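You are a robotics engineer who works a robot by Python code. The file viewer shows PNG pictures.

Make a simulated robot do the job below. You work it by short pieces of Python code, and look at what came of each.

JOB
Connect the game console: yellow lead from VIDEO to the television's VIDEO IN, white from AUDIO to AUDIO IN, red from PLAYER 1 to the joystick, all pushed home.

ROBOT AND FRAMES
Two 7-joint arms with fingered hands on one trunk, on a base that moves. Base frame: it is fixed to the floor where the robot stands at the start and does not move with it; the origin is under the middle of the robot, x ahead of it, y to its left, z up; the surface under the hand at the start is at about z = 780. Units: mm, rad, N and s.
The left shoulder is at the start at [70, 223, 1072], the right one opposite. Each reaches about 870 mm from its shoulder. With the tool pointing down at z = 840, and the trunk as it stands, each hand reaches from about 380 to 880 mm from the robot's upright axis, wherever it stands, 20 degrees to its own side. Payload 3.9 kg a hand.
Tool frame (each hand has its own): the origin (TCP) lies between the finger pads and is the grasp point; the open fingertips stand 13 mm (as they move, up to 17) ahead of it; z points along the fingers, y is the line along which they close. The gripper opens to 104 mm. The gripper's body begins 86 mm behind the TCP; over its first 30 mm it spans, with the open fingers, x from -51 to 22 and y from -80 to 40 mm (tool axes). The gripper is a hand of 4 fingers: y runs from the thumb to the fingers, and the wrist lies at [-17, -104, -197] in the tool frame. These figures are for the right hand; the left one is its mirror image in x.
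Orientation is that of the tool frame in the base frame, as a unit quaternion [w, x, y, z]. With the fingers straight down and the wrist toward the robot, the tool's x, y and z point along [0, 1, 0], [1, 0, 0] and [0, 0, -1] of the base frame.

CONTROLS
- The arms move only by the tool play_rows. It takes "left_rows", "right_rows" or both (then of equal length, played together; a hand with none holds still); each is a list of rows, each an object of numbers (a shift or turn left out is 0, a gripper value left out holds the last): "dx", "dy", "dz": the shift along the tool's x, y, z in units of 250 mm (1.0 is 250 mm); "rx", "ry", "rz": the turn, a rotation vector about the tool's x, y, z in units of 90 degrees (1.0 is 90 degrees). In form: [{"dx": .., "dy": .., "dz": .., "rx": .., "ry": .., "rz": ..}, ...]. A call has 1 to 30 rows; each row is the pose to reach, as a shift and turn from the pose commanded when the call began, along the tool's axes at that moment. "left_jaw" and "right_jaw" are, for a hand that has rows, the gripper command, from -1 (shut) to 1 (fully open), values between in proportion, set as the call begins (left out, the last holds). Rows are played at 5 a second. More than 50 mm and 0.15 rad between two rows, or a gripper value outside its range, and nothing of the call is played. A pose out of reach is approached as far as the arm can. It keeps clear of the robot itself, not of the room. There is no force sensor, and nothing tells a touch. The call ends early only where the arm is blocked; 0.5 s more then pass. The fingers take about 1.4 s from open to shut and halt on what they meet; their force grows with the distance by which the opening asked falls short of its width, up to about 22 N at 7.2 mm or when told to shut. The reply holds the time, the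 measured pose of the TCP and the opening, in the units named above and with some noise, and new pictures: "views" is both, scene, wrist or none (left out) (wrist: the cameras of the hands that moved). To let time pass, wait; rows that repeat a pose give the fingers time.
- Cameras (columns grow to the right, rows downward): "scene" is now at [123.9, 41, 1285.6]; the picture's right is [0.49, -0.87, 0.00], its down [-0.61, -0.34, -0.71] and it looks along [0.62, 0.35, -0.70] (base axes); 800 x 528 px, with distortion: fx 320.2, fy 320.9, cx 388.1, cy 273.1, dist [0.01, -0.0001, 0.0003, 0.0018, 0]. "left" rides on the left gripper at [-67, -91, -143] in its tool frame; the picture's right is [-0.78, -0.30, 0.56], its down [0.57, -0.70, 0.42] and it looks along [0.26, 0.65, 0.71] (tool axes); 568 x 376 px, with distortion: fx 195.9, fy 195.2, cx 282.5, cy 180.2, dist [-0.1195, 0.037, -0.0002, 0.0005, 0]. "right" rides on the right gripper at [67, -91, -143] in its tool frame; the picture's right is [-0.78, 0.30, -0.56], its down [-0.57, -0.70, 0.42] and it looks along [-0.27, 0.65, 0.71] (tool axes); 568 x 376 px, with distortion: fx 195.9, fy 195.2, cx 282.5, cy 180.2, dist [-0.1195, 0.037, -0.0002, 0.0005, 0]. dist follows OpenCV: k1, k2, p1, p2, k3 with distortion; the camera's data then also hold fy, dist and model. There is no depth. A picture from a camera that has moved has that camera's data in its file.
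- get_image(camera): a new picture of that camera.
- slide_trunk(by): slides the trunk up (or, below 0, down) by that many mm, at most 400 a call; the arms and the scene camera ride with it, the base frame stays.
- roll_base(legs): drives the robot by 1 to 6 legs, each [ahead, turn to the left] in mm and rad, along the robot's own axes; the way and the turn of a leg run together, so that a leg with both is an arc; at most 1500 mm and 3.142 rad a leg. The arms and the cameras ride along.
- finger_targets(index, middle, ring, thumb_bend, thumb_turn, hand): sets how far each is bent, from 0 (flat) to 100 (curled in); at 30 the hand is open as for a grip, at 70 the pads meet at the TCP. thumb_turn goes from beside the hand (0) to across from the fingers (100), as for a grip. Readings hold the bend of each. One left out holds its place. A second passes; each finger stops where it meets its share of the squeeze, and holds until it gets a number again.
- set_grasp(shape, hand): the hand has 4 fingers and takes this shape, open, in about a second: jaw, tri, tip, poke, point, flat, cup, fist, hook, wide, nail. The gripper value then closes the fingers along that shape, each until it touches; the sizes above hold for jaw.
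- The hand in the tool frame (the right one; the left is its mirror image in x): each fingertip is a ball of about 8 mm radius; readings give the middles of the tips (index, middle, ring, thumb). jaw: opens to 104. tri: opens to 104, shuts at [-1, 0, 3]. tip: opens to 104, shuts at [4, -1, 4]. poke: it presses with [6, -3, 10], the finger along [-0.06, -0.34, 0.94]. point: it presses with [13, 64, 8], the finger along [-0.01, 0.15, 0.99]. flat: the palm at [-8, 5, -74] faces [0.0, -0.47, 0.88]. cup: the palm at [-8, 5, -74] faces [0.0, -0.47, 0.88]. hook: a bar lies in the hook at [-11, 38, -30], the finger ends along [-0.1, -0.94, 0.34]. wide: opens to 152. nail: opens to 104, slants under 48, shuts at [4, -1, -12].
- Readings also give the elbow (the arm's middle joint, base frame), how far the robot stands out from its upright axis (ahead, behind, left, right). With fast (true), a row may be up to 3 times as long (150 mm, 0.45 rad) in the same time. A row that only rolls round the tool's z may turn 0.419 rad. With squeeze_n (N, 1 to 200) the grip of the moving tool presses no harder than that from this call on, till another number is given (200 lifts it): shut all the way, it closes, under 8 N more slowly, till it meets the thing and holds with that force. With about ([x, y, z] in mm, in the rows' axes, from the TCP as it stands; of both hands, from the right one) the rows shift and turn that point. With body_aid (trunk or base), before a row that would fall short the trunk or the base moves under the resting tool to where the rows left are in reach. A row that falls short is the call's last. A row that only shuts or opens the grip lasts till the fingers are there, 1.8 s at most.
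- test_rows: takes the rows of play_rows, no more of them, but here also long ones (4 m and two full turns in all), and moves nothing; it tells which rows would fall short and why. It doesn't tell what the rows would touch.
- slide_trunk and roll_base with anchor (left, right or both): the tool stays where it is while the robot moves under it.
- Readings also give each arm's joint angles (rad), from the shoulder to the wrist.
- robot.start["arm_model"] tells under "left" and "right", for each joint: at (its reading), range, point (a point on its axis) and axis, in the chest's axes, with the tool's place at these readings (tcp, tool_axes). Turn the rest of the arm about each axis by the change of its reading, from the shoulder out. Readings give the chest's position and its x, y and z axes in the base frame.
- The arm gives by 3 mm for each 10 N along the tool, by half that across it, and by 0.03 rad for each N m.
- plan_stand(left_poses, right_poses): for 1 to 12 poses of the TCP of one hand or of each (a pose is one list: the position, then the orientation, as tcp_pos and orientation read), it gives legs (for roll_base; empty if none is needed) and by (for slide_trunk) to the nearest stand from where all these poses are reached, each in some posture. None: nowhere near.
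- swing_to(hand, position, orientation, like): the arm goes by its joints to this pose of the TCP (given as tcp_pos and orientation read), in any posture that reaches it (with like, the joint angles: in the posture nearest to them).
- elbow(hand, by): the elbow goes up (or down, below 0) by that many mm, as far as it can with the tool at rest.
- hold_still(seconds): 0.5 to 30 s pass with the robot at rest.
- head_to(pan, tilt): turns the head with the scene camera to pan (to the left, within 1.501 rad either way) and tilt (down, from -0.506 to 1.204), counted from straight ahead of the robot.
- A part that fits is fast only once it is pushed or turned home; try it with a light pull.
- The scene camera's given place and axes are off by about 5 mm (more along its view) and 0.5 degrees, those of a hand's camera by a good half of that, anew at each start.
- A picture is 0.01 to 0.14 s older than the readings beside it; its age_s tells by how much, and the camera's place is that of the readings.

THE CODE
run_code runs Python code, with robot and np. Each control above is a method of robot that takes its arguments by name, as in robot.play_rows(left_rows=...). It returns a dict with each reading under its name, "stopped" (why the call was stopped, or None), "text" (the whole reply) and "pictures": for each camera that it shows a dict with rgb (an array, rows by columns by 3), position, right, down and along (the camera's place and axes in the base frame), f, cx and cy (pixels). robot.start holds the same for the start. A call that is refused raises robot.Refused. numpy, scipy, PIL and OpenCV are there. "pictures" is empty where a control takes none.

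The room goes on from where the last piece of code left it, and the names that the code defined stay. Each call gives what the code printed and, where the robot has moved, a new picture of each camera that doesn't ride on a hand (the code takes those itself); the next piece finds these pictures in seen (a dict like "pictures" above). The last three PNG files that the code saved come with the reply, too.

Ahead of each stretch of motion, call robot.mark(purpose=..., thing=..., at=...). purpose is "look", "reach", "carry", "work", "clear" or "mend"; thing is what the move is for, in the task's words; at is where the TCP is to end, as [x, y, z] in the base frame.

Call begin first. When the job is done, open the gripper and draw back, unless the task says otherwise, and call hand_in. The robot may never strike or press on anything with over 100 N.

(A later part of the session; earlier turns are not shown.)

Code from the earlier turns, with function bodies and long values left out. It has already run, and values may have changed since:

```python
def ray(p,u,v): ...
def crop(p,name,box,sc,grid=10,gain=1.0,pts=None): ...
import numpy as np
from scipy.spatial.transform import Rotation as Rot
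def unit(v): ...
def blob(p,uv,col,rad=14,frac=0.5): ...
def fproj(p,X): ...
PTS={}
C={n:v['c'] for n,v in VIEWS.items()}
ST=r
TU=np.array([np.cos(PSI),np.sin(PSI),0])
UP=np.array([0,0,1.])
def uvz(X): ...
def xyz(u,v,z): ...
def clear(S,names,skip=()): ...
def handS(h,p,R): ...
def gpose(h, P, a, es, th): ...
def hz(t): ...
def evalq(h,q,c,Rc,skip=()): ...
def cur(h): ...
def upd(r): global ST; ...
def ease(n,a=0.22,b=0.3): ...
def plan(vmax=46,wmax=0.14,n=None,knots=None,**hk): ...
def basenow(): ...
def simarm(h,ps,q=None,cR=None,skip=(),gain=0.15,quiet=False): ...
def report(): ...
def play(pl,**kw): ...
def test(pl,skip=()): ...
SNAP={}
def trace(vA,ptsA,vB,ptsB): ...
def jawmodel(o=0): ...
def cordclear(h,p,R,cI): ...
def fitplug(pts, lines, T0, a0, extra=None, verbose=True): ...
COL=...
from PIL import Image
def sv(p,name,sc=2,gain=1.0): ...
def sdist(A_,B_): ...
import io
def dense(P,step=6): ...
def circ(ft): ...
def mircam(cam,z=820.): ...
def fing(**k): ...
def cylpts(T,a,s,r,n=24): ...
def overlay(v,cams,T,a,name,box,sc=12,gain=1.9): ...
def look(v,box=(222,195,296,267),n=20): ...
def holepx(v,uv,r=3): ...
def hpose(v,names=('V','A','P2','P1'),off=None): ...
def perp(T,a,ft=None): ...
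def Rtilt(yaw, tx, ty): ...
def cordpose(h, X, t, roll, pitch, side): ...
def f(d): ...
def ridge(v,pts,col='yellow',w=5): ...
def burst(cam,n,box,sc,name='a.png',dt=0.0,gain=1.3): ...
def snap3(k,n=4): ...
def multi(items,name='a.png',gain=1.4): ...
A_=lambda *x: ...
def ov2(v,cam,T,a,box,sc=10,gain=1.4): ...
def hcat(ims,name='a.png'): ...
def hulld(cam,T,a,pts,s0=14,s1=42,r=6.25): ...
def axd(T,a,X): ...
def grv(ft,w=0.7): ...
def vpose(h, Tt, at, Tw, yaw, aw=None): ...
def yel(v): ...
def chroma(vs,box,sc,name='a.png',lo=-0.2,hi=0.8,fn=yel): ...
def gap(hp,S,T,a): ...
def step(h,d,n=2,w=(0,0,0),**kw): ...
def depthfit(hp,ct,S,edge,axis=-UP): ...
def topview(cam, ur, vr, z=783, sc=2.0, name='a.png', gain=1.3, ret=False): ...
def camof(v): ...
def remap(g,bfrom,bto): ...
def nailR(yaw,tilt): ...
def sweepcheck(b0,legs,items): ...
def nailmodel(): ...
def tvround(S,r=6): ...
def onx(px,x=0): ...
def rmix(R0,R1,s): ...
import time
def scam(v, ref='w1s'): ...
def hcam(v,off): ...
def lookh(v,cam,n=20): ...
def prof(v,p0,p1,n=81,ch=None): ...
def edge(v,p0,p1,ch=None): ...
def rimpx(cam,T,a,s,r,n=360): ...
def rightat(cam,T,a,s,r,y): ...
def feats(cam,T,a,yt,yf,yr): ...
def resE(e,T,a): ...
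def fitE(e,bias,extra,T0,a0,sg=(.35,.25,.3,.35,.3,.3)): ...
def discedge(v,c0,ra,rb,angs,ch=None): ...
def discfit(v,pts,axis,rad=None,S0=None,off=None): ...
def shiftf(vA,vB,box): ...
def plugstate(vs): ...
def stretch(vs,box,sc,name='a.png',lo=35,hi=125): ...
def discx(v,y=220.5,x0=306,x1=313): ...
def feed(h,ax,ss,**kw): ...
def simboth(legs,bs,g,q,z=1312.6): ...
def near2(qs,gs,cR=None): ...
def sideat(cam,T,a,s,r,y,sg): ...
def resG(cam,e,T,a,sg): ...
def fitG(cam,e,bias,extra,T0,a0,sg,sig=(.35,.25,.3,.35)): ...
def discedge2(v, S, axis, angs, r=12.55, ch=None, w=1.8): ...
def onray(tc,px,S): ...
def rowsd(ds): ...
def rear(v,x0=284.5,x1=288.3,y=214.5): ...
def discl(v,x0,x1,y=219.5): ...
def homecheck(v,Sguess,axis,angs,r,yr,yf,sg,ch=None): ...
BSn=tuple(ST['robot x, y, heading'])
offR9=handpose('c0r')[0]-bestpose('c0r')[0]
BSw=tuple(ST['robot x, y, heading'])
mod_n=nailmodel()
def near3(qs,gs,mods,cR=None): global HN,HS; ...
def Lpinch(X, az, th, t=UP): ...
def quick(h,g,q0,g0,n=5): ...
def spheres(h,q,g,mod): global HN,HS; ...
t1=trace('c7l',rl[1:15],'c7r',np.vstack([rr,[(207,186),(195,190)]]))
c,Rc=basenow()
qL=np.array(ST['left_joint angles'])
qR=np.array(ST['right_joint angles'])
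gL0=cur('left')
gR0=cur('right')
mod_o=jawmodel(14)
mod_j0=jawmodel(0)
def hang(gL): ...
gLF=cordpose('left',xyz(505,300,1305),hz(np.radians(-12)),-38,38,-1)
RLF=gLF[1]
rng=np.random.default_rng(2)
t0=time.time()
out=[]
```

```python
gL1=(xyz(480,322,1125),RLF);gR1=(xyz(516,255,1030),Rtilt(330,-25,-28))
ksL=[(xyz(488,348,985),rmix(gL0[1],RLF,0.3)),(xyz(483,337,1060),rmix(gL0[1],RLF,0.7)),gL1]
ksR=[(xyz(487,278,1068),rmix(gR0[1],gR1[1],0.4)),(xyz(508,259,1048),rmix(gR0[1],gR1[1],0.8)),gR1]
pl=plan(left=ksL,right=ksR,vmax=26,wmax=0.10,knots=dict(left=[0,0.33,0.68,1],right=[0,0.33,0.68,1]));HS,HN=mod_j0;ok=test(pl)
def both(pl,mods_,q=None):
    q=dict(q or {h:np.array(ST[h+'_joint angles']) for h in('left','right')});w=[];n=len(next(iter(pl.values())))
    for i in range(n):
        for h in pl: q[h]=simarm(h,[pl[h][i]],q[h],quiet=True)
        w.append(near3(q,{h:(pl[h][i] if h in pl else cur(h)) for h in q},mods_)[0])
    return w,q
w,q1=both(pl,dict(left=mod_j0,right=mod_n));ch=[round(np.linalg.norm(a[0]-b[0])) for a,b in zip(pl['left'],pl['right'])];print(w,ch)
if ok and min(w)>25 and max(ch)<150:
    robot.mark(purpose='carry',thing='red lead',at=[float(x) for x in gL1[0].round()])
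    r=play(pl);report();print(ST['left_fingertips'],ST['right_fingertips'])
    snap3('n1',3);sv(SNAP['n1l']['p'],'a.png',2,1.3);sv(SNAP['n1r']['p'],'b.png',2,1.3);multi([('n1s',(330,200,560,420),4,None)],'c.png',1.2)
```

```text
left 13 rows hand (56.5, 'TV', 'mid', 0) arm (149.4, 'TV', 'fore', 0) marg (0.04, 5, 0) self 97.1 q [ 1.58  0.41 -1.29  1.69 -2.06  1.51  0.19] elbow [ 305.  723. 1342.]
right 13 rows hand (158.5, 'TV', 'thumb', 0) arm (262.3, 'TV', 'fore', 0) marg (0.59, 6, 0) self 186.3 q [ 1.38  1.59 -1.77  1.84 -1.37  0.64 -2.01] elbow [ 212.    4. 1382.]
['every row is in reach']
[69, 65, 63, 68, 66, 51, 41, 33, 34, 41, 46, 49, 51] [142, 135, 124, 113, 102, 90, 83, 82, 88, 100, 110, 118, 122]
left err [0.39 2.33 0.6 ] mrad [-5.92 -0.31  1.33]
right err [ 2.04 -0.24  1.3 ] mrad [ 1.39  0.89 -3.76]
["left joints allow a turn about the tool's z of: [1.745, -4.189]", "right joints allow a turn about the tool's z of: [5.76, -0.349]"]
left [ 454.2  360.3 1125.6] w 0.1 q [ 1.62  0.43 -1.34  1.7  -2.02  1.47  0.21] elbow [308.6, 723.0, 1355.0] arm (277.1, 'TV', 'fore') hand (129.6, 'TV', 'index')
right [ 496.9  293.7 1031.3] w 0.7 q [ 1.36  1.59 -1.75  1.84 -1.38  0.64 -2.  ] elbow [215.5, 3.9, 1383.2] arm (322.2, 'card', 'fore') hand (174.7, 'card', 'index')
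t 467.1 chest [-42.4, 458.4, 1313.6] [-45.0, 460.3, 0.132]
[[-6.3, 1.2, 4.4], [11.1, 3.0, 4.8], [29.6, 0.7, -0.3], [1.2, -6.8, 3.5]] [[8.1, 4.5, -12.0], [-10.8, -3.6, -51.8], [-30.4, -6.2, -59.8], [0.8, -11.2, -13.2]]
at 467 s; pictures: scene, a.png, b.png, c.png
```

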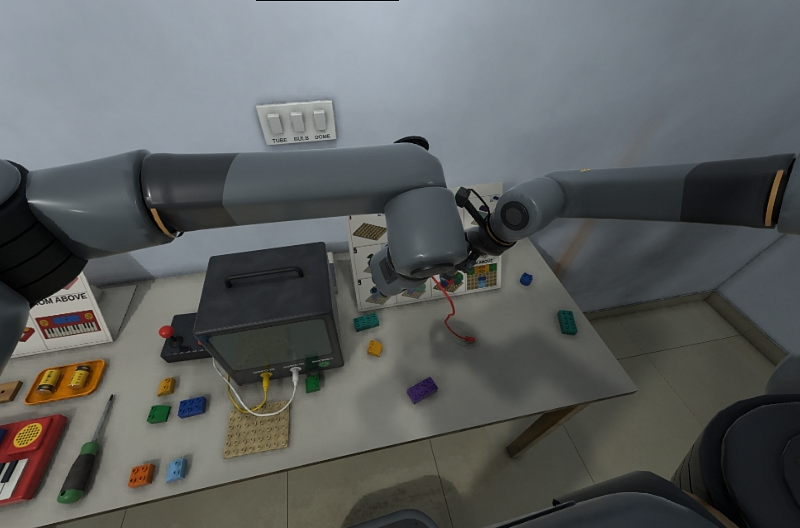

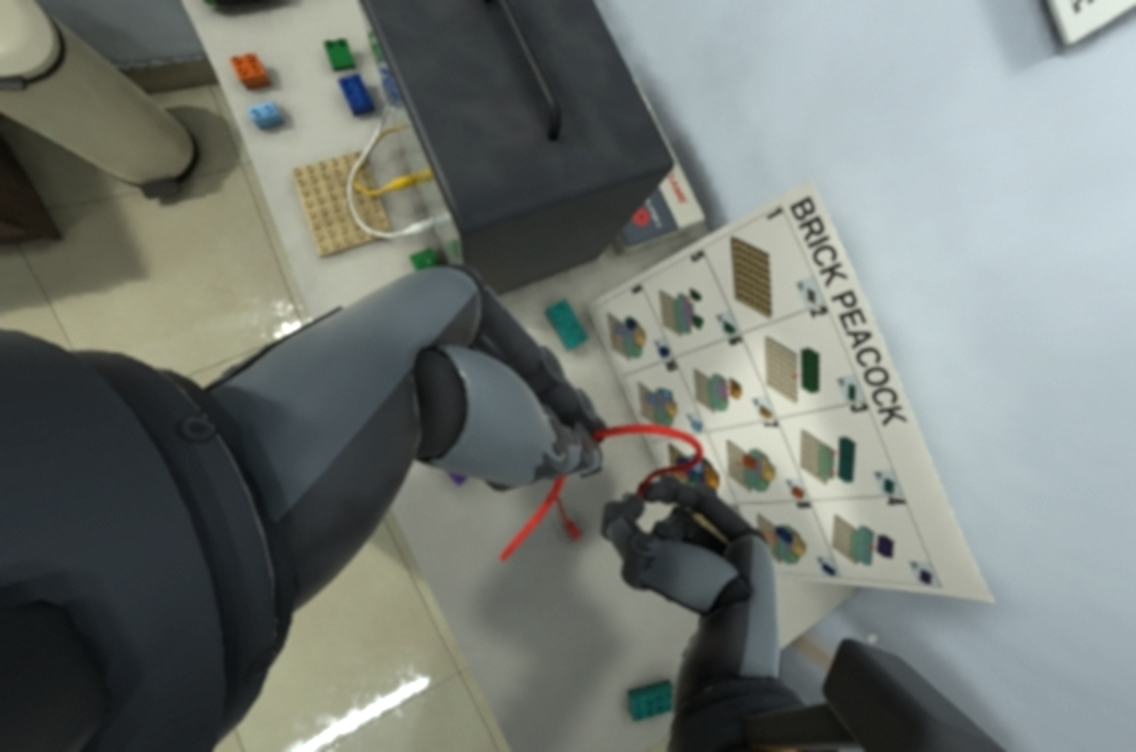

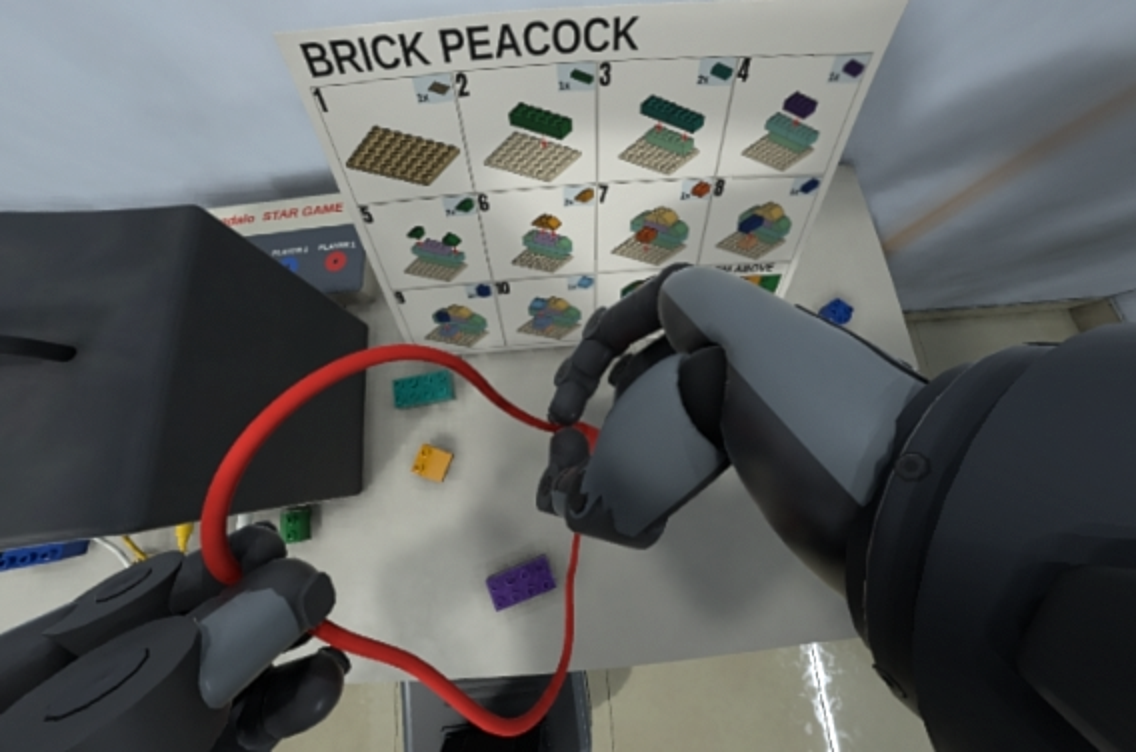

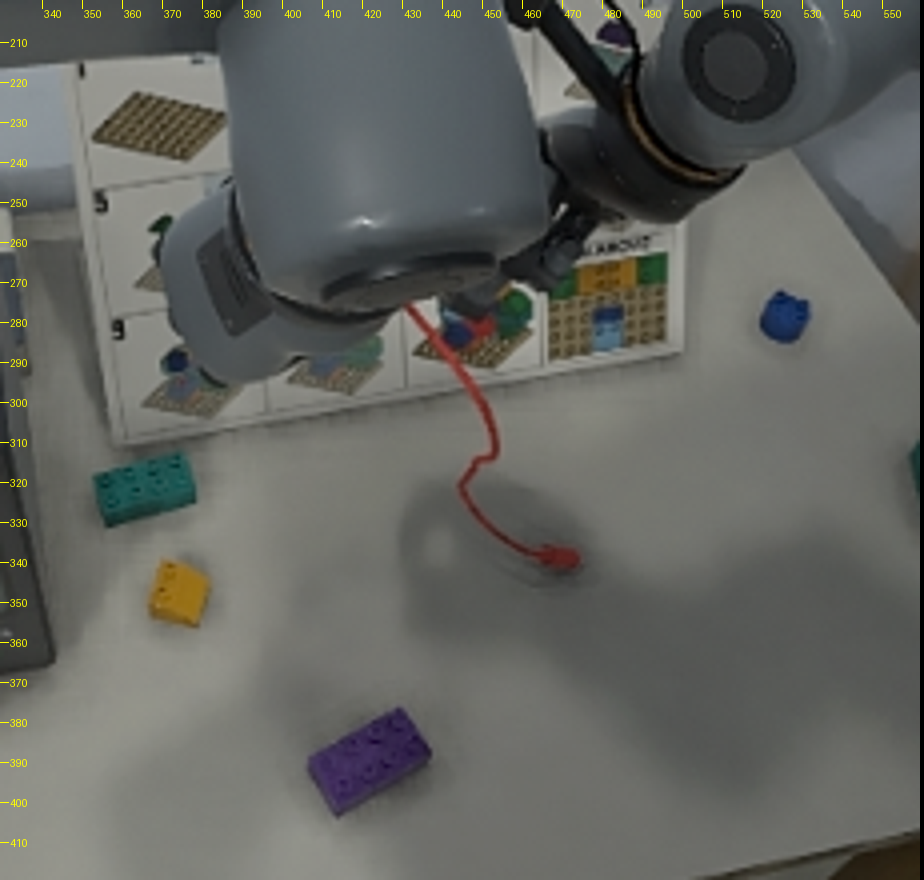

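```python
for v in ('z4l','a0l','a4l','c9l','n1l'):
    s=SNAP[v]['st'];print(v,s['left_fingertips'],s['left_width'],s['left_bend'])
ims=[]
for v in ('a0l','n1l'):
    b=io.BytesIO();b.name='t.png';crop(SNAP[v]['p'],b,(255,185,325,260),8,10,1.6);b.seek(0);ims.append(np.array(Image.open(b)))
hcat(ims,'a.png');multi([('n1r',(70,230,200,350),7,None)],'b.png',1.7)
```

```text
z4l [[-7.6, 3.0, 4.4], [10.9, 5.4, 5.4], [28.9, 0.5, -0.4], [0.5, -6.9, 3.7]] 0.3 [70.0, 70.0, 72.0, 70.0, 100.0]
a0l [[-7.6, 3.0, 4.4], [10.7, 5.3, 4.1], [28.9, 0.5, -0.4], [0.5, -6.9, 3.7]] 0.3 [70.0, 70.0, 72.0, 70.0, 100.0]
a4l [[-7.6, 3.0, 4.4], [10.7, 5.3, 4.1], [28.9, 0.5, -0.4], [0.5, -6.9, 3.7]] 0.3 [70.0, 70.0, 72.0, 70.0, 100.0]
c9l [[-6.9, 6.7, 5.3], [10.6, 4.2, 5.4], [30.0, 3.9, -0.1], [0.9, -9.1, 4.6]] 0.1 [67.0, 70.0, 71.0, 70.0, 100.0]
n1l [[-6.3, 1.2, 4.4], [11.1, 3.0, 4.8], [29.6, 0.7, -0.3], [1.2, -6.8, 3.5]] 0.1 [70.0, 71.0, 72.0, 70.0, 100.0]
at 467 s; pictures: a.png, b.png
```

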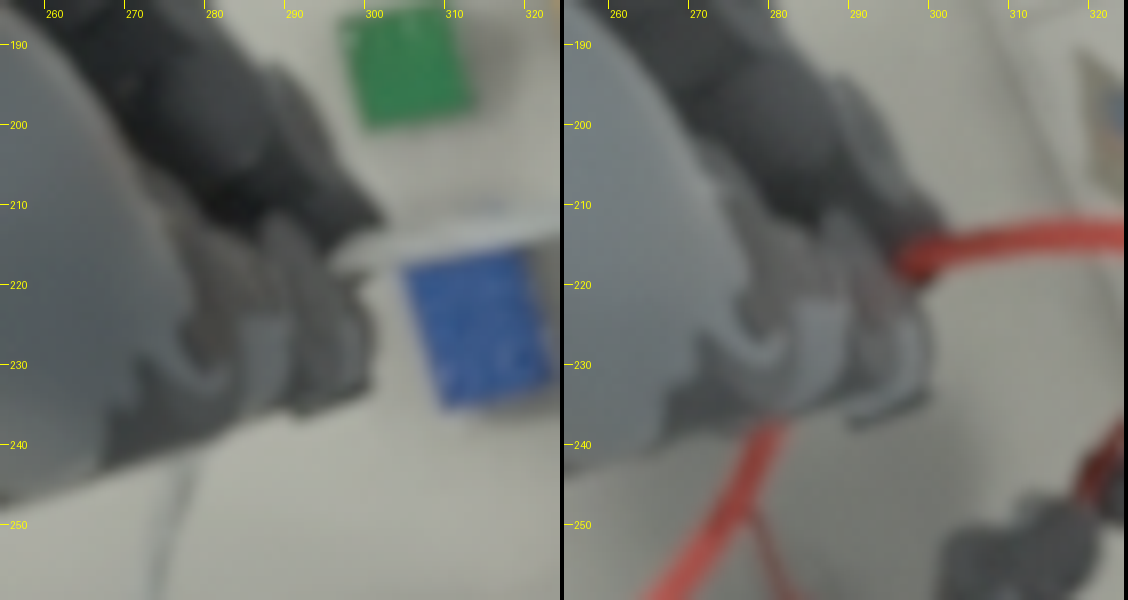

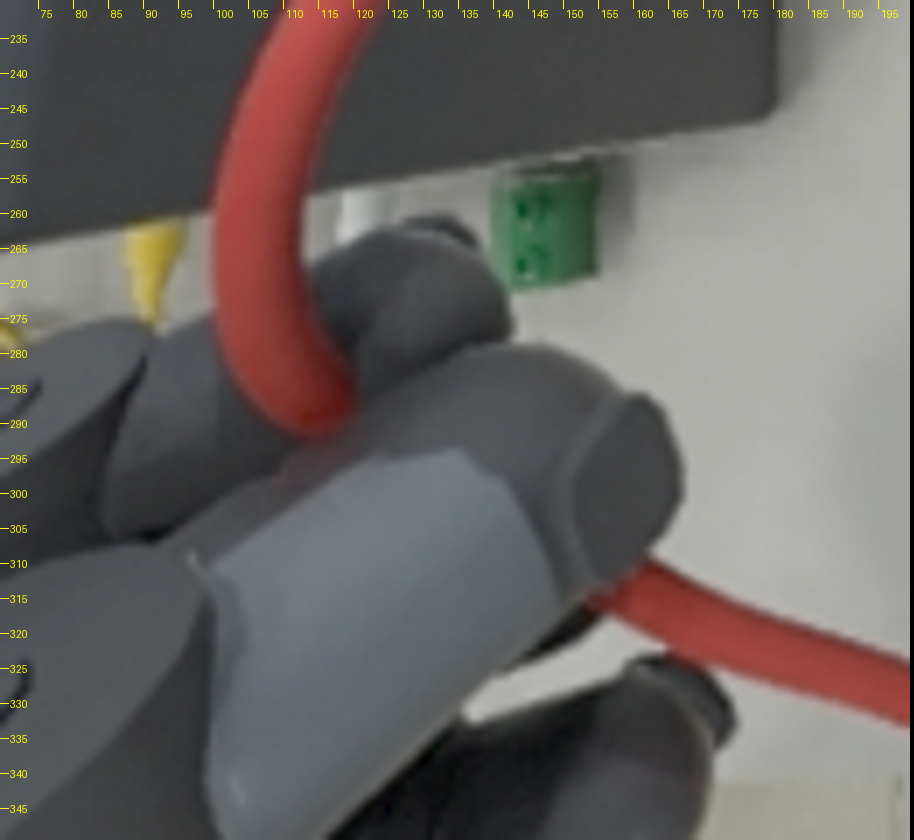

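```python
cB,cA,TA=hang(gLF);print(uvz(TA).round(),uvz(cB[-1,:3]).round())
gG=gpose('right',TA+26*UP,-UP,hz(np.radians(-78)),np.radians(57));gW=(gG[0]-gG[1]@A_(-62,20,98),gG[1]);print(uvz(gW[0]).round())
p0,R0=cur('right');pL,RL=cur('left')
ksR=[(p0+xyz(6,-30,14),R0),(xyz(525,185,1030),rmix(R0,gW[1],0.22)),(xyz(518,172,995),rmix(R0,gW[1],0.6)),gW]
plR=plan(right=ksR,vmax=30,wmax=0.14,knots=dict(right=[0,0.14,0.36,0.66,1]))['right'];n=len(plR)
plL=plan(left=[gLF],n=17)['left']
pl=dict(right=[(p0,R0)]*3+plR,left=([(pL,RL)]*6+plL+[gLF]*n)[:n+3]);HS,HN=mod_n;ok=test(pl)
w,q1=both(pl,dict(left=mod_j0,right=mod_n));print(w)
q=np.array(ST['right_joint angles']);wb=[]
for a,b in zip(pl['left'],pl['right']):
    q=simarm('right',[b],q,quiet=True);S=spheres('right',q,b,mod_n);h_=hang(a);wb.append((round(sdist(h_[0],S)),round(sdist(h_[1],S))))
print(wb)
```

```text
[471. 294. 877.] [ 562.  316. 1154.]
[514. 194. 954.]
right 32 rows hand (106.9, 'card', 'cam', 31) arm (121.5, 'card', 'fore', 31) marg (0.25, 6, 31) self 184.6 q [ 1.25  0.96 -1.92  0.83 -0.7   1.76 -0.46] elbow [ 326.  111. 1289.]
left 32 rows hand (129.6, 'TV', 'index', 0) arm (277.5, 'TV', 'fore', 0) marg (0.35, 6, 20) self 113.1 q [ 1.86  0.42 -1.11  1.43 -1.79  1.66 -0.04] elbow [ 292.  698. 1434.]
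['every row is in reach']
[53, 53, 53, 55, 57, 60, 66, 74, 85, 87, 89, 94, 101, 109, 106, 103, 102, 106, 113, 119, 124, 130, 133, 138, 141, 143, 146, 149, 150, 151, 152, 152]
[(69, 55), (69, 55), (69, 55), (70, 57), (73, 61), (77, 66), (83, 71), (91, 77), (101, 83), (109, 88), (106, 93), (108, 97), (112, 99), (111, 101), (111, 102), (112, 103), (116, 104), (121, 105), (124, 107), (121, 108), (118, 110), (118, 112), (121, 114), (125, 113), (129, 108), (133, 103), (135, 99), (137, 96), (139, 93), (140, 90), (141, 87), (142, 86)]
at 467 s; pictures: scene
```

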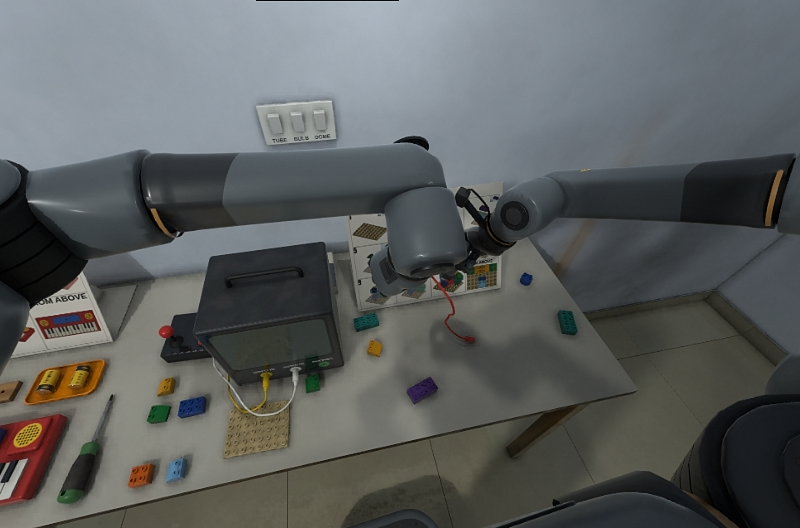

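```python
plR=plan(right=ksR,n=27,knots=dict(right=[0,0.13,0.33,0.66,1]))['right'];n=len(plR)
pl=dict(right=[(p0,R0)]*3+plR,left=([(pL,RL)]*6+plL+[gLF]*n)[:n+3])
mx=max(Rot.from_matrix(a[1].T@b[1]).magnitude() for a,b in zip(plR,plR[1:]));print(mx,len(pl['right']))
if mx<0.149 and test(pl):
    robot.mark(purpose='reach',thing='red lead, joystick plug',at=[float(x) for x in gW[0].round()])
    r=play(pl,right_jaw=-0.2)
    if not r['stopped']:
        r=upd(robot.set_grasp(shape='jaw',hand='right'))
    report();print(ST['left_fingertips'],ST['right_fingertips'])
    snap3('n2',3);sv(SNAP['n2l']['p'],'a.png',2,1.3);sv(SNAP['n2r']['p'],'b.png',2,1.3);multi([('n2s',(330,200,560,420),4,None)],'c.png',1.2)
```

```text
0.15878025364758952 30
at 467 s; pictures: none, as the robot has not moved
```

```python
ksR=[(p0+xyz(6,-30,14),rmix(R0,gW[1],0.06)),(xyz(525,185,1030),rmix(R0,gW[1],0.3)),(xyz(518,172,995),rmix(R0,gW[1],0.65)),gW]
plR=plan(right=ksR,n=27,knots=dict(right=[0,0.13,0.33,0.66,1]))['right'];n=len(plR)
pl=dict(right=[(p0,R0)]*3+plR,left=([(pL,RL)]*6+plL+[gLF]*n)[:n+3])
mx=max(Rot.from_matrix(a[1].T@b[1]).magnitude() for a,b in zip(plR,plR[1:]));w,q1=both(pl,dict(left=mod_j0,right=mod_n));print(mx,len(pl['right']),min(w))
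if mx<0.149 and min(w)>40 and test(pl):
    robot.mark(purpose='reach',thing='red lead, joystick plug',at=[float(x) for x in gW[0].round()])
    r=play(pl,right_jaw=-0.2)
    if not r['stopped']:
        r=upd(robot.set_grasp(shape='jaw',hand='right'))
    report();print(ST['left_fingertips'],ST['right_fingertips'])
    snap3('n2',3);sv(SNAP['n2l']['p'],'a.png',2,1.3);sv(SNAP['n2r']['p'],'b.png',2,1.3);multi([('n2s',(330,200,560,420),4,None)],'c.png',1.2)
```

```text
0.15275257042229778 30 53
at 467 s; pictures: none, as the robot has not moved
```

```python
s_=np.array(ease(27));print(np.diff(np.r_[0,s_]).max(),Rot.from_matrix(R0.T@gW[1]).magnitude())
wt=np.minimum(1,np.minimum(np.arange(1,28)/4,np.arange(27,0,-1)/4));sr=np.cumsum(wt)/wt.sum()
plR=[(x[0],rmix(R0,gW[1],t)) for x,t in zip(plR,sr)]
pl=dict(right=[(p0,R0)]*3+plR,left=([(pL,RL)]*6+plL+[gLF]*n)[:n+3])
mx=max(Rot.from_matrix(a[1].T@b[1]).magnitude() for a,b in zip(plR,plR[1:]));w,q1=both(pl,dict(left=mod_j0,right=mod_n));print(mx,len(pl['right']),min(w))
if mx<0.149 and min(w)>40 and test(pl):
    robot.mark(purpose='reach',thing='red lead, joystick plug',at=[float(x) for x in gW[0].round()])
    r=play(pl,right_jaw=-0.2)
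    if not r['stopped']:
        r=upd(robot.set_grasp(shape='jaw',hand='right'))
    report();print(ST['left_fingertips'],ST['right_fingertips'])
    snap3('n2',3);sv(SNAP['n2l']['p'],'a.png',2,1.3);sv(SNAP['n2r']['p'],'b.png',2,1.3);multi([('n2s',(330,200,560,420),4,None)],'c.png',1.2)
```

```text
0.04634120336298797 2.3863863888066392
0.09943276620027688 30 53
right 30 rows hand (106.9, 'card', 'cam', 28) arm (121.5, 'card', 'fore', 29) marg (0.25, 6, 29) self 184.6 q [ 1.25  0.96 -1.92  0.83 -0.7   1.76 -0.46] elbow [ 326.  112. 1289.]
left 30 rows hand (129.6, 'TV', 'index', 0) arm (277.5, 'TV', 'fore', 0) marg (0.35, 6, 20) self 113.1 q [ 1.86  0.42 -1.11  1.43 -1.79  1.66 -0.04] elbow [ 292.  698. 1434.]
['every row is in reach']
right err [-0.23  0.18 -0.98] mrad [-1.53 -3.85  5.56]
left err [-0.82 -1.32 -1.15] mrad [ 3.72 -0.1  -0.16]
["left joints allow a turn about the tool's z of: [2.094, -3.84]", "right joints allow a turn about the tool's z of: [6.283, -2.443]"]
left [ 478.8  338.5 1306.2] w 0.1 q [ 1.87  0.42 -1.11  1.43 -1.78  1.66 -0.04] elbow [290.6, 697.0, 1431.5] arm (383.2, 'TV', 'upper') hand (297.9, 'TV', 'ring')
right [497.  233.1 952.9] w 92.5 q [ 1.27  0.96 -1.95  0.85 -0.68  1.75 -0.46] elbow [325.9, 112.3, 1291.8] arm (124.3, 'card', 'fore') hand (106.6, 'card', 'cam')
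t 475.4 chest [-44.9, 458.1, 1310.4] [-45.0, 460.3, 0.132]
[[-7.3, 2.8, 3.6], [11.4, 3.8, 5.1], [29.6, 0.7, -0.3], [1.2, -6.2, 3.9]] [[11.6, 57.5, 2.8], [-11.6, 55.6, 4.0], [-33.8, 52.6, 1.9], [0.6, -59.4, 1.6]]
at 478 s; pictures: scene, a.png, b.png, c.png
```

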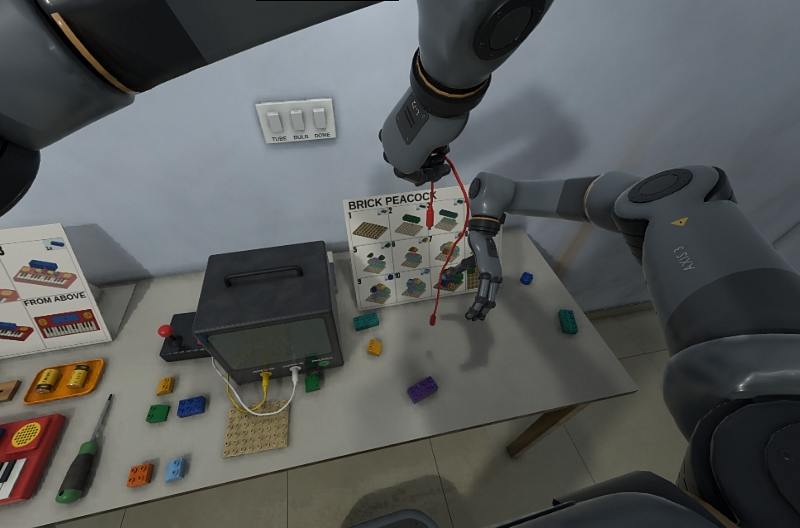

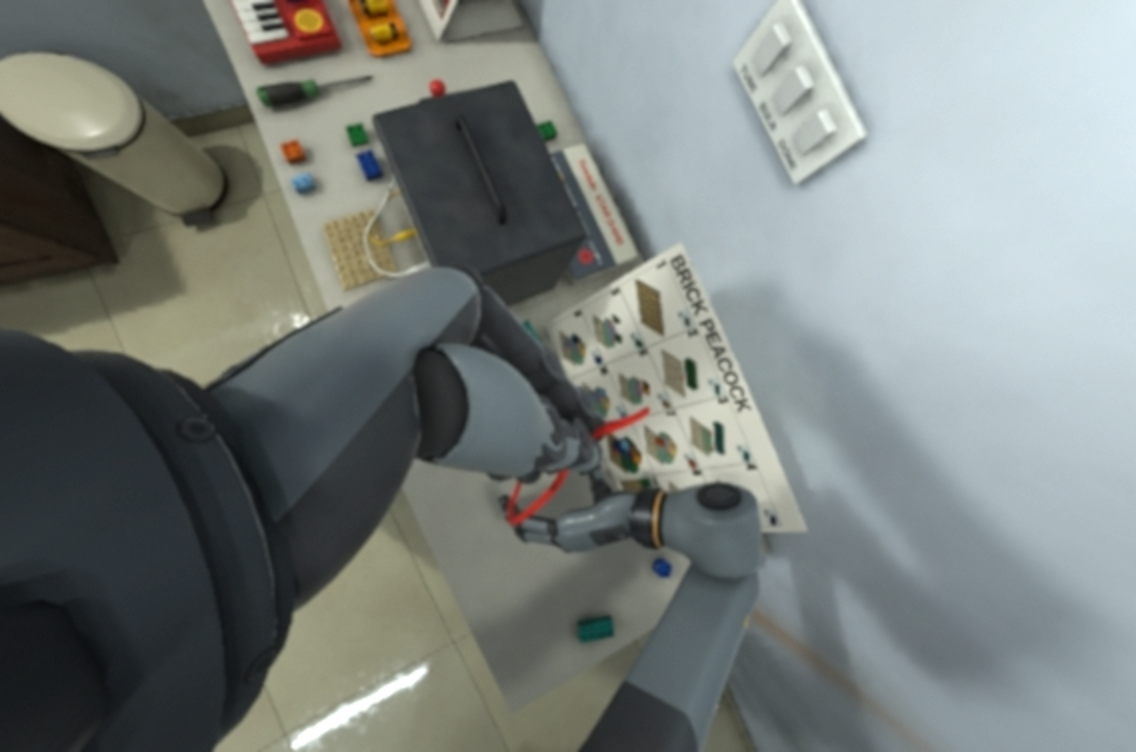

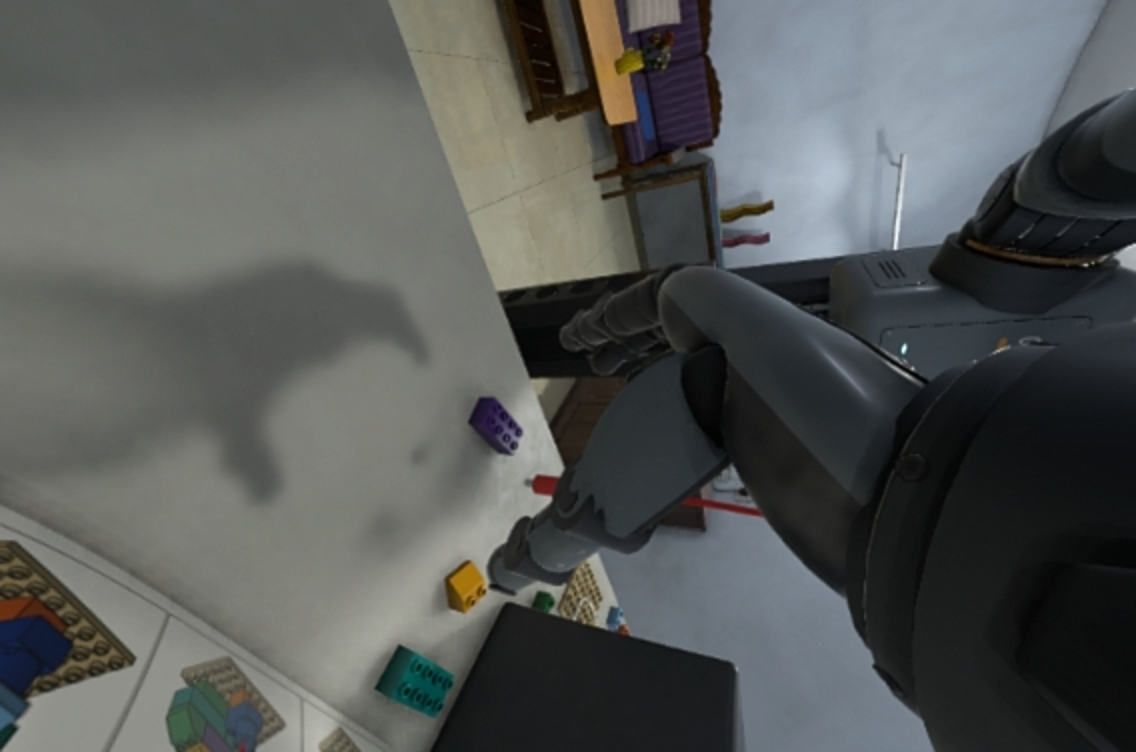

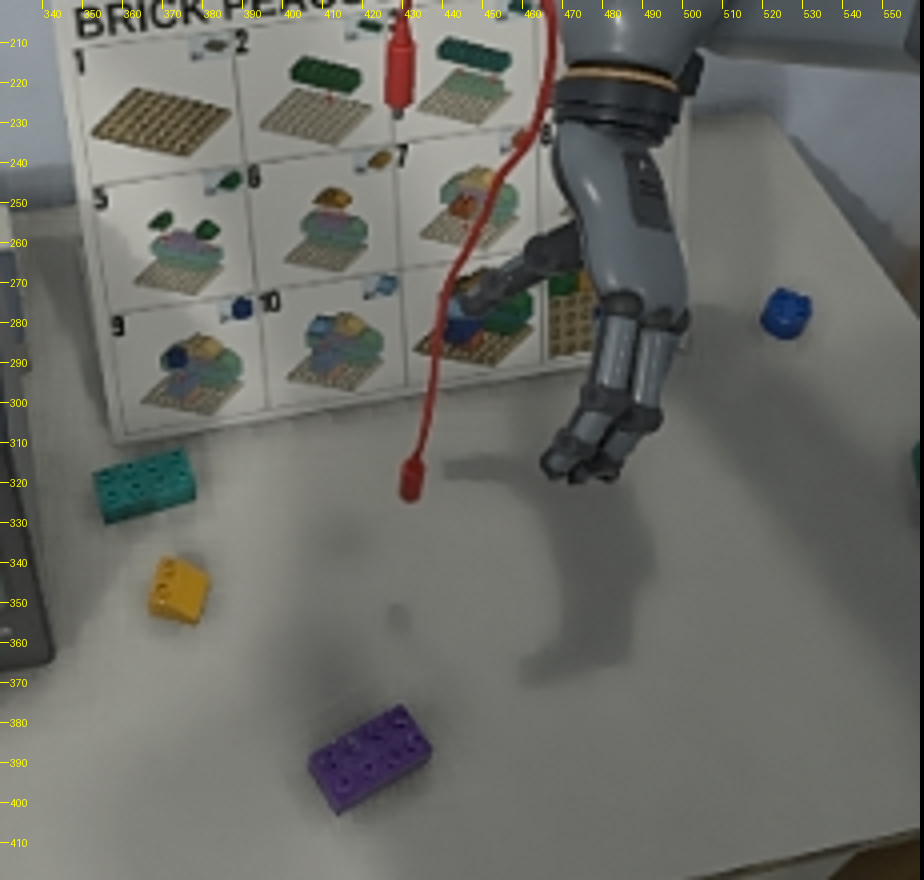

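```python
def redc(p,box):
    a=p['rgb'][box[1]:box[3],box[0]:box[2]].astype(float);w=np.clip(a[...,0]-1.5*a[...,1]-10,0,None);yy,xx=np.mgrid[box[1]:box[3],box[0]:box[2]];return np.round([(w*xx).sum()/w.sum(),(w*yy).sum()/w.sum()],1)
for i in range(14):
    r=robot.get_image(camera='scene');r2=robot.get_image(camera='right');print(r.get('time'),redc(r['pictures']['scene'],(418,313,446,330)),redc(r2['pictures']['right'],(255,228,285,258)))
snap3('n3',8)
multi([('n3s',(412,290,452,335),14,None),('n3r',(250,225,300,262),14,None)],'a.png',1.3)
```

```text
None [432.1 318.4] [272.1 243.4]
None [432.  318.4] [272.1 243.5]
None [432.  318.5] [272.1 243.5]
None [432.  318.5] [272.1 243.5]
None [432.  318.4] [272.1 243.5]
None [432.  318.4] [272.1 243.6]
None [432.  318.4] [272.1 243.5]
None [432.  318.4] [272.1 243.6]
None [432.  318.5] [272.  243.5]
None [431.9 318.5] [272.1 243.5]
None [431.9 318.5] [272.1 243.6]
None [432.  318.5] [272.1 243.5]
None [432.  318.5] [272.1 243.5]
None [431.9 318.5] [272.1 243.5]
at 494 s; pictures: a.png
```

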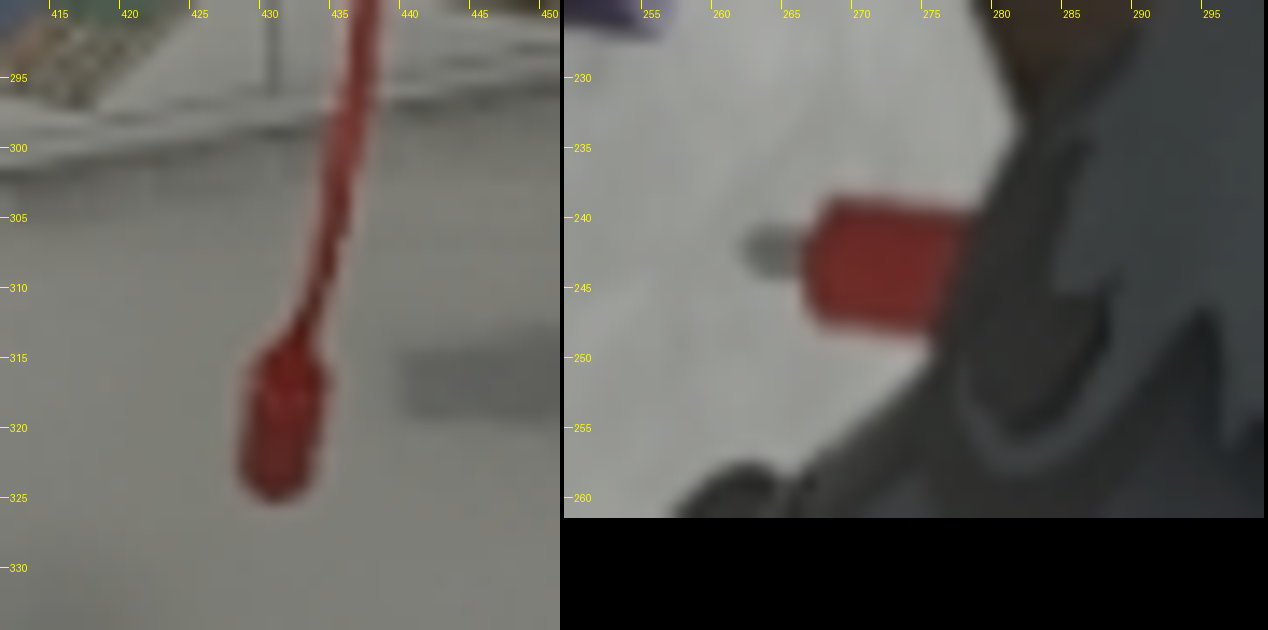

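```python
cR_=hcam('n3r',offR9);cS=scam('n3s','c0s')
T_,a_=fitplug([(cR_,14,(268.4,243.1),.5),(cS,14,(431.0,322.7),.4),(cS,42,(432.1,317.0),.5)],[(cR_,(276,244.0),.3),(cR_,(263.5,242.4),.3),(cS,(433.4,311),.4),(cR_,(345,251),1.5)],xyz(470,294,877),-UP)
print(uvz(T_),uvz(a_))
hcat([ov2('n3s',cS,T_,a_,(412,295,452,335),14,1.1),ov2('n3r',cR_,T_,a_,(250,225,300,262),14,1.1)])
# cross-check of the cameras on known things
for n in PTS:
    for v,cam in(('n3s',cS),('n3r',cR_)):
        if n in COL and (PTS[n]-cam['position'])@cam['along']>60:
            uv=fproj(cam,PTS[n]);H,Wd=cam['rgb'].shape[:2]
            if 10<uv[0]<Wd-10 and 10<uv[1]<H-10:
                col,rad,sg=COL[n];rp=np.abs(fproj(cam,PTS[n]+rad*np.array([cam['right'],cam['down']]))-uv).max();b=blob(cam,uv,col,int(rp*1.35+3))
                if b is not None and b[3]>22: print(v,n,uvz(PTS[n]).round(),(np.array(b[:2])-uv).round(1))
```

```text
tip [466.19 303.98 887.14] a [ 0.07 -0.04 -1.  ] res [ 0.   0.   0.5  0.6  0.3 -0.5  0.5 -0.6  0.4  0. ] sd [0.91 0.9  0.71 2.32 0.72]
[488.19 267.21 887.14] [ 0.06 -0.04 -1.  ]
n3s knob [608. 867. 869.] [ 0.4 -0.4]
n3s VIN [481. 651. 818.] [-0.5  4.6]
n3s teal1 [593. 404. 792.] [ 0.3 -0.1]
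n3r teal1 [593. 404. 792.] [1.1 0.8]
n3s purple [387. 307. 793.] [-0.4  0.1]
n3r purple [387. 307. 793.] [-2.2 -1.5]
n3s orange [512. 396. 790.] [ 0.  -0.2]
n3r orange [512. 396. 790.] [ 0.1 -0.4]
n3s AIN [481. 586. 818.] [-0.4  4.5]
n3s ybr [512. 884. 790.] [ 0.3 -0.7]
n3s bbr [451. 815. 793.] [ 0.2 -0.3]
n3s gbr [451. 882. 792.] [ 0.1 -0.5]
n3s obr [335. 885. 795.] [ 0.  -0.3]
n3r obr [335. 885. 795.] [ 0.2 -3. ]
at 494 s; pictures: a.png
```

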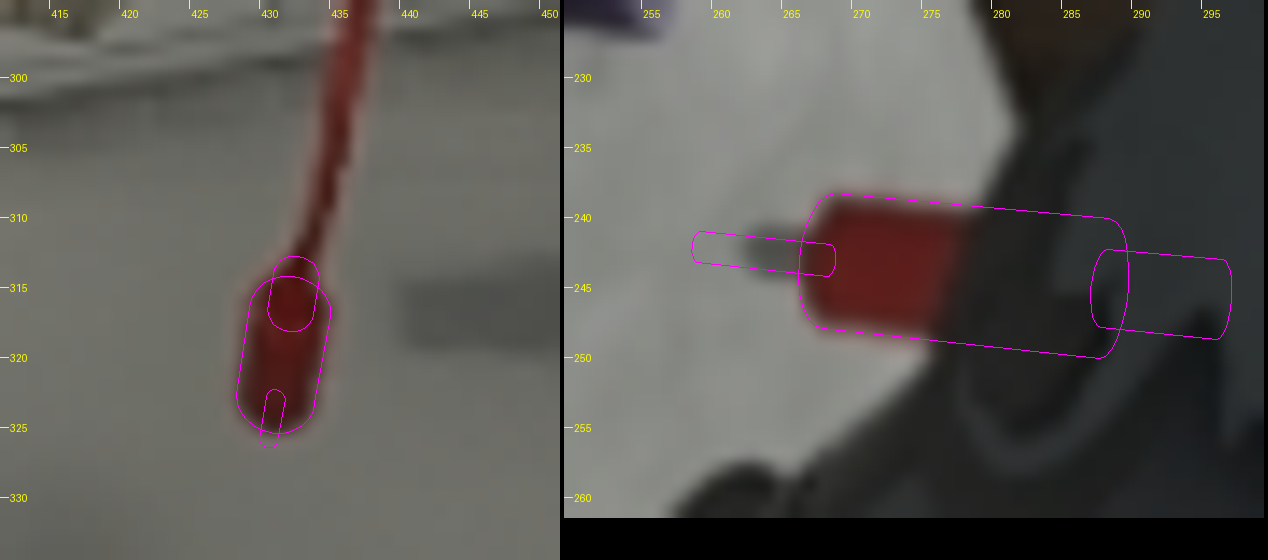

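```python
HS,HN=jawmodel(10);TA_,aA_=T_.copy(),a_.copy()
g=gpose('right',T_-30.5*a_-offR9,a_,hz(np.radians(-78)),np.radians(58));g=(g[0]+1.3*g[1][:,0],g[1]);pre=(g[0]-26*g[1][:,2]+16*g[1][:,0],g[1]);p0,R0=cur('right')
print(g[1].T@(T_-30.5*a_-offR9-g[0]),R0.T@(T_-30.5*a_-p0))
cordH=dense([T_,T_-53*a_,T_-53*a_+xyz(-5,3,150),T_-53*a_+xyz(-8,4,300)],4)
pl=plan(right=[pre,g],vmax=14,wmax=0.05);ok=test(pl);print([cordclear('right',*x,cordH) for x in pl['right']])
plug=np.c_[dense([T_-14*a_,T_-50*a_],3),np.full(12,6.3)];print([round(sdist(plug,handS('right',*x)),1) for x in pl['right']])
w,q1=both(pl,dict(left=mod_j0,right=mod_o));print(w)
if ok and min(w)>40:
    robot.mark(purpose='reach',thing='red lead, joystick plug',at=[float(x) for x in g[0].round()])
    r=play(pl,right_jaw=-0.42);print(ST['right_fingertips'])
    snap3('n4',6);lookh('n4r','right',12);cR_=hcam('n4r',offR9);cS=scam('n4s','c0s');u,v=fproj(cR_,T_-26*a_).round().astype(int)
    hcat([ov2('n4s',cS,T_,a_,(412,290,457,335),12,1.1),ov2('n4r',cR_,T_,a_,(u-30,v-22,u+30,v+23),12,1.1)])
```

```text
[-1.   1.   2.2] [-46.78  10.75  72.27]
right 8 rows hand (110.8, 'card', 'cam', 0) arm (126.3, 'card', 'fore', 0) marg (0.29, 6, 0) self 184.0 q [ 1.28  0.95 -1.94  1.1  -0.73  1.5  -0.25] elbow [ 326.  115. 1293.]
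['every row is in reach']
[np.float64(73.8), np.float64(60.0), np.float64(47.4), np.float64(36.0), np.float64(24.9), np.float64(13.9), np.float64(6.0), np.float64(2.9)]
Traceback (most recent call last):
  File "code401", line 7, in <module>
    plug=np.c_[dense([T_-14*a_,T_-50*a_],3),np.full(12,6.3)];print([round(sdist(plug,handS('right',*x)),1) for x in pl['right']])
         ~~~~~^^^^^^^^^^^^^^^^^^^^^^^^^^^^^^^^^^^^^^^^^^^^^^
ValueError: all the input array dimensions except for the concatenation axis must match exactly, but along dimension 0, the array at index 0 has size 13 and the array at index 1 has size 12
at 496 s; pictures: scene
```

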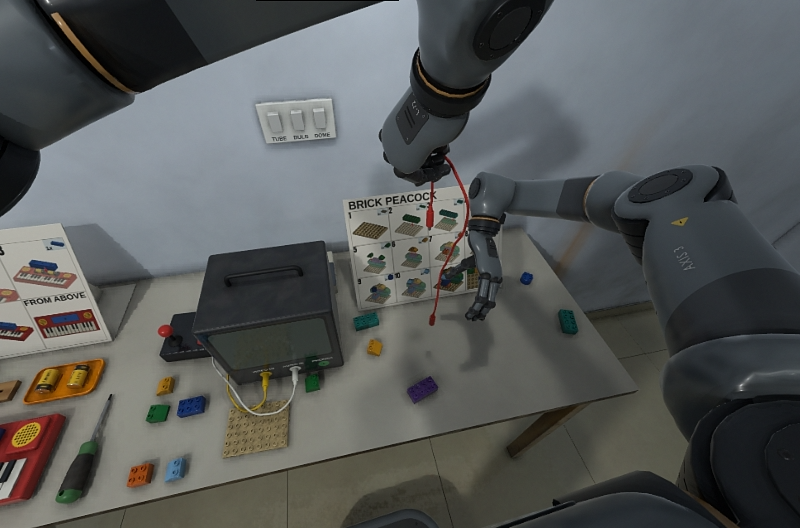

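```python
C['n3s']=cS;C['n3r']=cR_
pS_=[(433.2,312),(434.8,305),(436.2,298),(437.3,290),(438.3,281),(439.7,273),(442.5,267),(446,261),(450,252),(453,244),(458,237),(462,230),(465,220),(466.5,208),(466,198),(464,188),(460,178),(455,168)]
rs=ridge('n3s',pS_,'red',2.5);rr=ridge('n3r',[(343,250.5),(352,252),(362,254),(372,256),(380,257.5)],'red',3)
t2=trace('n3r',rr,'n3s',rs);print(np.c_[uvz(t2[:,:3]),t2[:,3]].round(1))
for uv in rs: 
    d=ray(cS,*uv);o=cS['position'];s=(490-uvz(o)[0])/uvz(d)[0];print(uvz(o+s*d).round(),end=' ')
multi([('n3s',(400,140,500,335),5,rs),('n3r',(320,230,400,280),8,rr)],'a.png',1.2)
```

```text
[[ 487.5  266.9  997.8    0.1]
 [ 487.2  267.3 1007.6    0.1]
 [ 487.7  267.8 1018.2    0. ]
 [ 488.6  268.  1028.4    0.1]
 [ 489.8  267.9 1036.3    0.1]]
[490. 266. 939.] [490. 265. 965.] [490. 266. 990.] [ 490.  267. 1016.] [ 490.  268. 1044.] [ 490.  268. 1067.] [ 490.  265. 1083.] [ 490.  261. 1098.] [ 490.  256. 1120.] [ 490.  254. 1139.] [ 490.  247. 1152.] [ 490.  242. 1167.] [ 490.  242. 1188.] [ 490.  244. 1212.] [ 490.  251. 1231.] [ 490.  259. 1249.] [ 490.  268. 1266.] [ 490.  278. 1282.]
at 496 s; pictures: a.png
```

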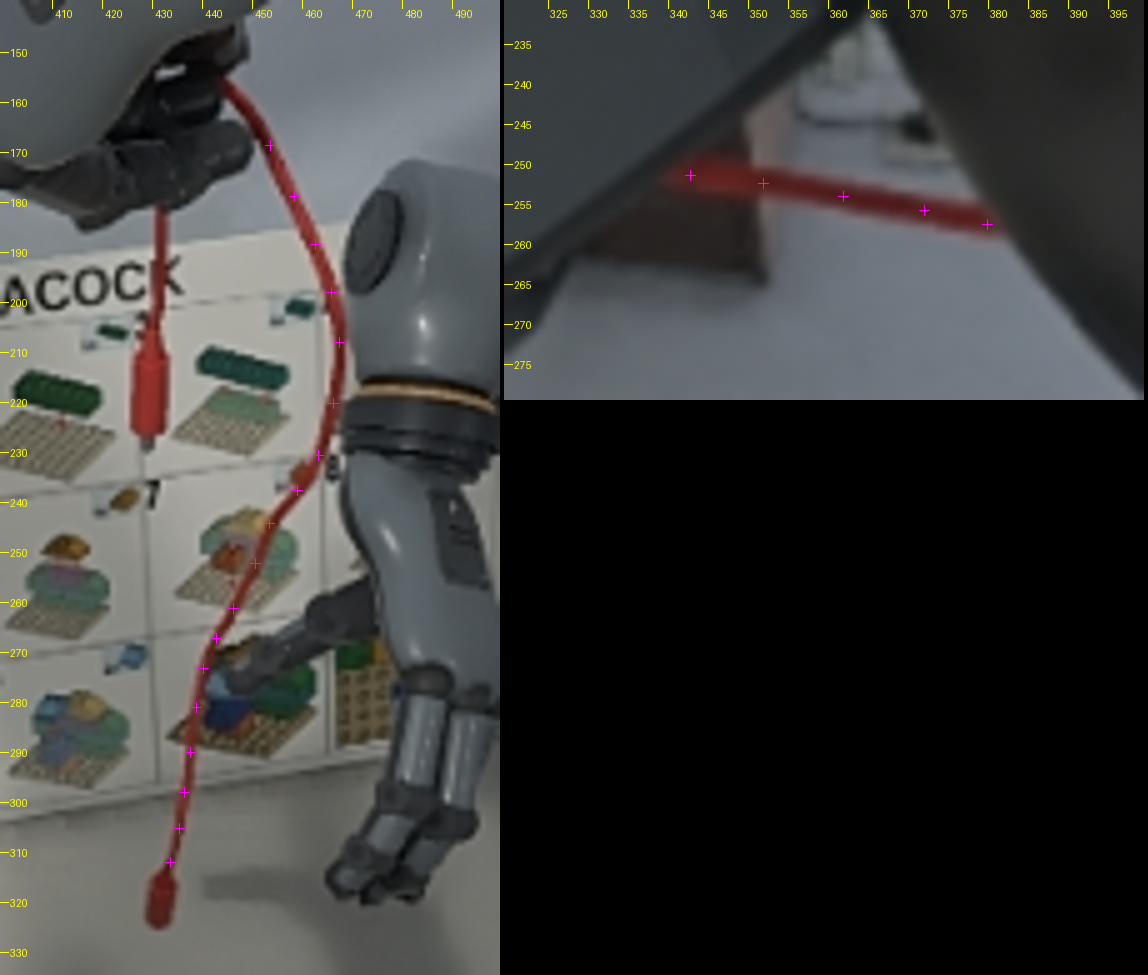

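```python
T_,a_=fitplug([(cR_,14,(268.4,243.1),.5),(cS,14,(431.0,322.7),.4),(cS,42,(432.1,317.0),.5)],[(cR_,(276,244.0),.3),(cR_,(263.5,242.4),.3),(cS,(433.4,311),.4)],xyz(488,267,887),-UP,lambda T,a:(a-unit(xyz(0.01,0,-1)))/0.02)
print(uvz(T_),uvz(a_));TA_,aA_=T_.copy(),a_.copy();HS,HN=jawmodel(10)
g=gpose('right',T_-30.5*a_-offR9,a_,hz(np.radians(-78)),np.radians(57));g=(g[0]+1.3*g[1][:,0],g[1]);pre=(g[0]-26*g[1][:,2]+16*g[1][:,0],g[1]);p0,R0=cur('right')
cordH=dense([T_,T_-53*a_,xyz(487.5,267,1000),xyz(490,268,1070),xyz(490,254,1139)],4)
pl=plan(right=[pre,g],vmax=14,wmax=0.05);ok=test(pl);print([float(cordclear('right',*x,cordH)) for x in pl['right']])
P_=dense([T_-14*a_,T_-50*a_],3);plug=np.c_[P_,np.full(len(P_),6.3)];print([round(sdist(plug,handS('right',*x)),1) for x in pl['right']])
w,q1=both(pl,dict(left=mod_j0,right=mod_o));print(w)
if ok and min(w)>40:
    robot.mark(purpose='reach',thing='red lead, joystick plug',at=[float(x) for x in g[0].round()])
    r=play(pl,right_jaw=-0.42);print(ST['right_fingertips'])
    snap3('n4',6);lookh('n4r','right',12);cR_=hcam('n4r',offR9);cS=scam('n4s','c0s');u,v=fproj(cR_,T_-26*a_).round().astype(int)
    hcat([ov2('n4s',cS,T_,a_,(412,290,457,335),12,1.1),ov2('n4r',cR_,T_,a_,(u-30,v-22,u+30,v+23),12,1.1)])
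```

```text
tip [465.07 304.87 886.78] a [ 0.02 -0.01 -1.  ] res [ 0.1  0.   0.   1.3  0.5 -1.2  0.  -0.3  0.   0.4 -0.4  0. ] sd [0.6  0.63 0.66 1.06 0.7 ]
[487.14 268.19 886.78] [ 0.02 -0.01 -1.  ]
right 8 rows hand (108.5, 'card', 'cam', 0) arm (123.7, 'card', 'fore', 0) marg (0.27, 6, 0) self 181.3 q [ 1.25  0.92 -1.93  1.02 -0.68  1.57 -0.31] elbow [ 328.  121. 1282.]
['every row is in reach']
[70.2, 59.0, 48.1, 37.5, 26.7, 15.5, 7.5, 4.2]
[44.5, 32.9, 22.1, 13.0, 7.5, 8.5, 9.7, 9.6]
[148, 146, 143, 139, 135, 131, 127, 126]
right err [-0.39  1.09  0.58] mrad [-2.29  4.89  0.5 ]
["right joints allow a turn about the tool's z of: [5.585, -5.411]"]
[[9.3, 21.6, 3.8], [-11.2, 22.9, 3.4], [-30.6, 23.1, -0.1], [0.1, -23.7, 2.4]]
at 500 s; pictures: scene, a.png
```

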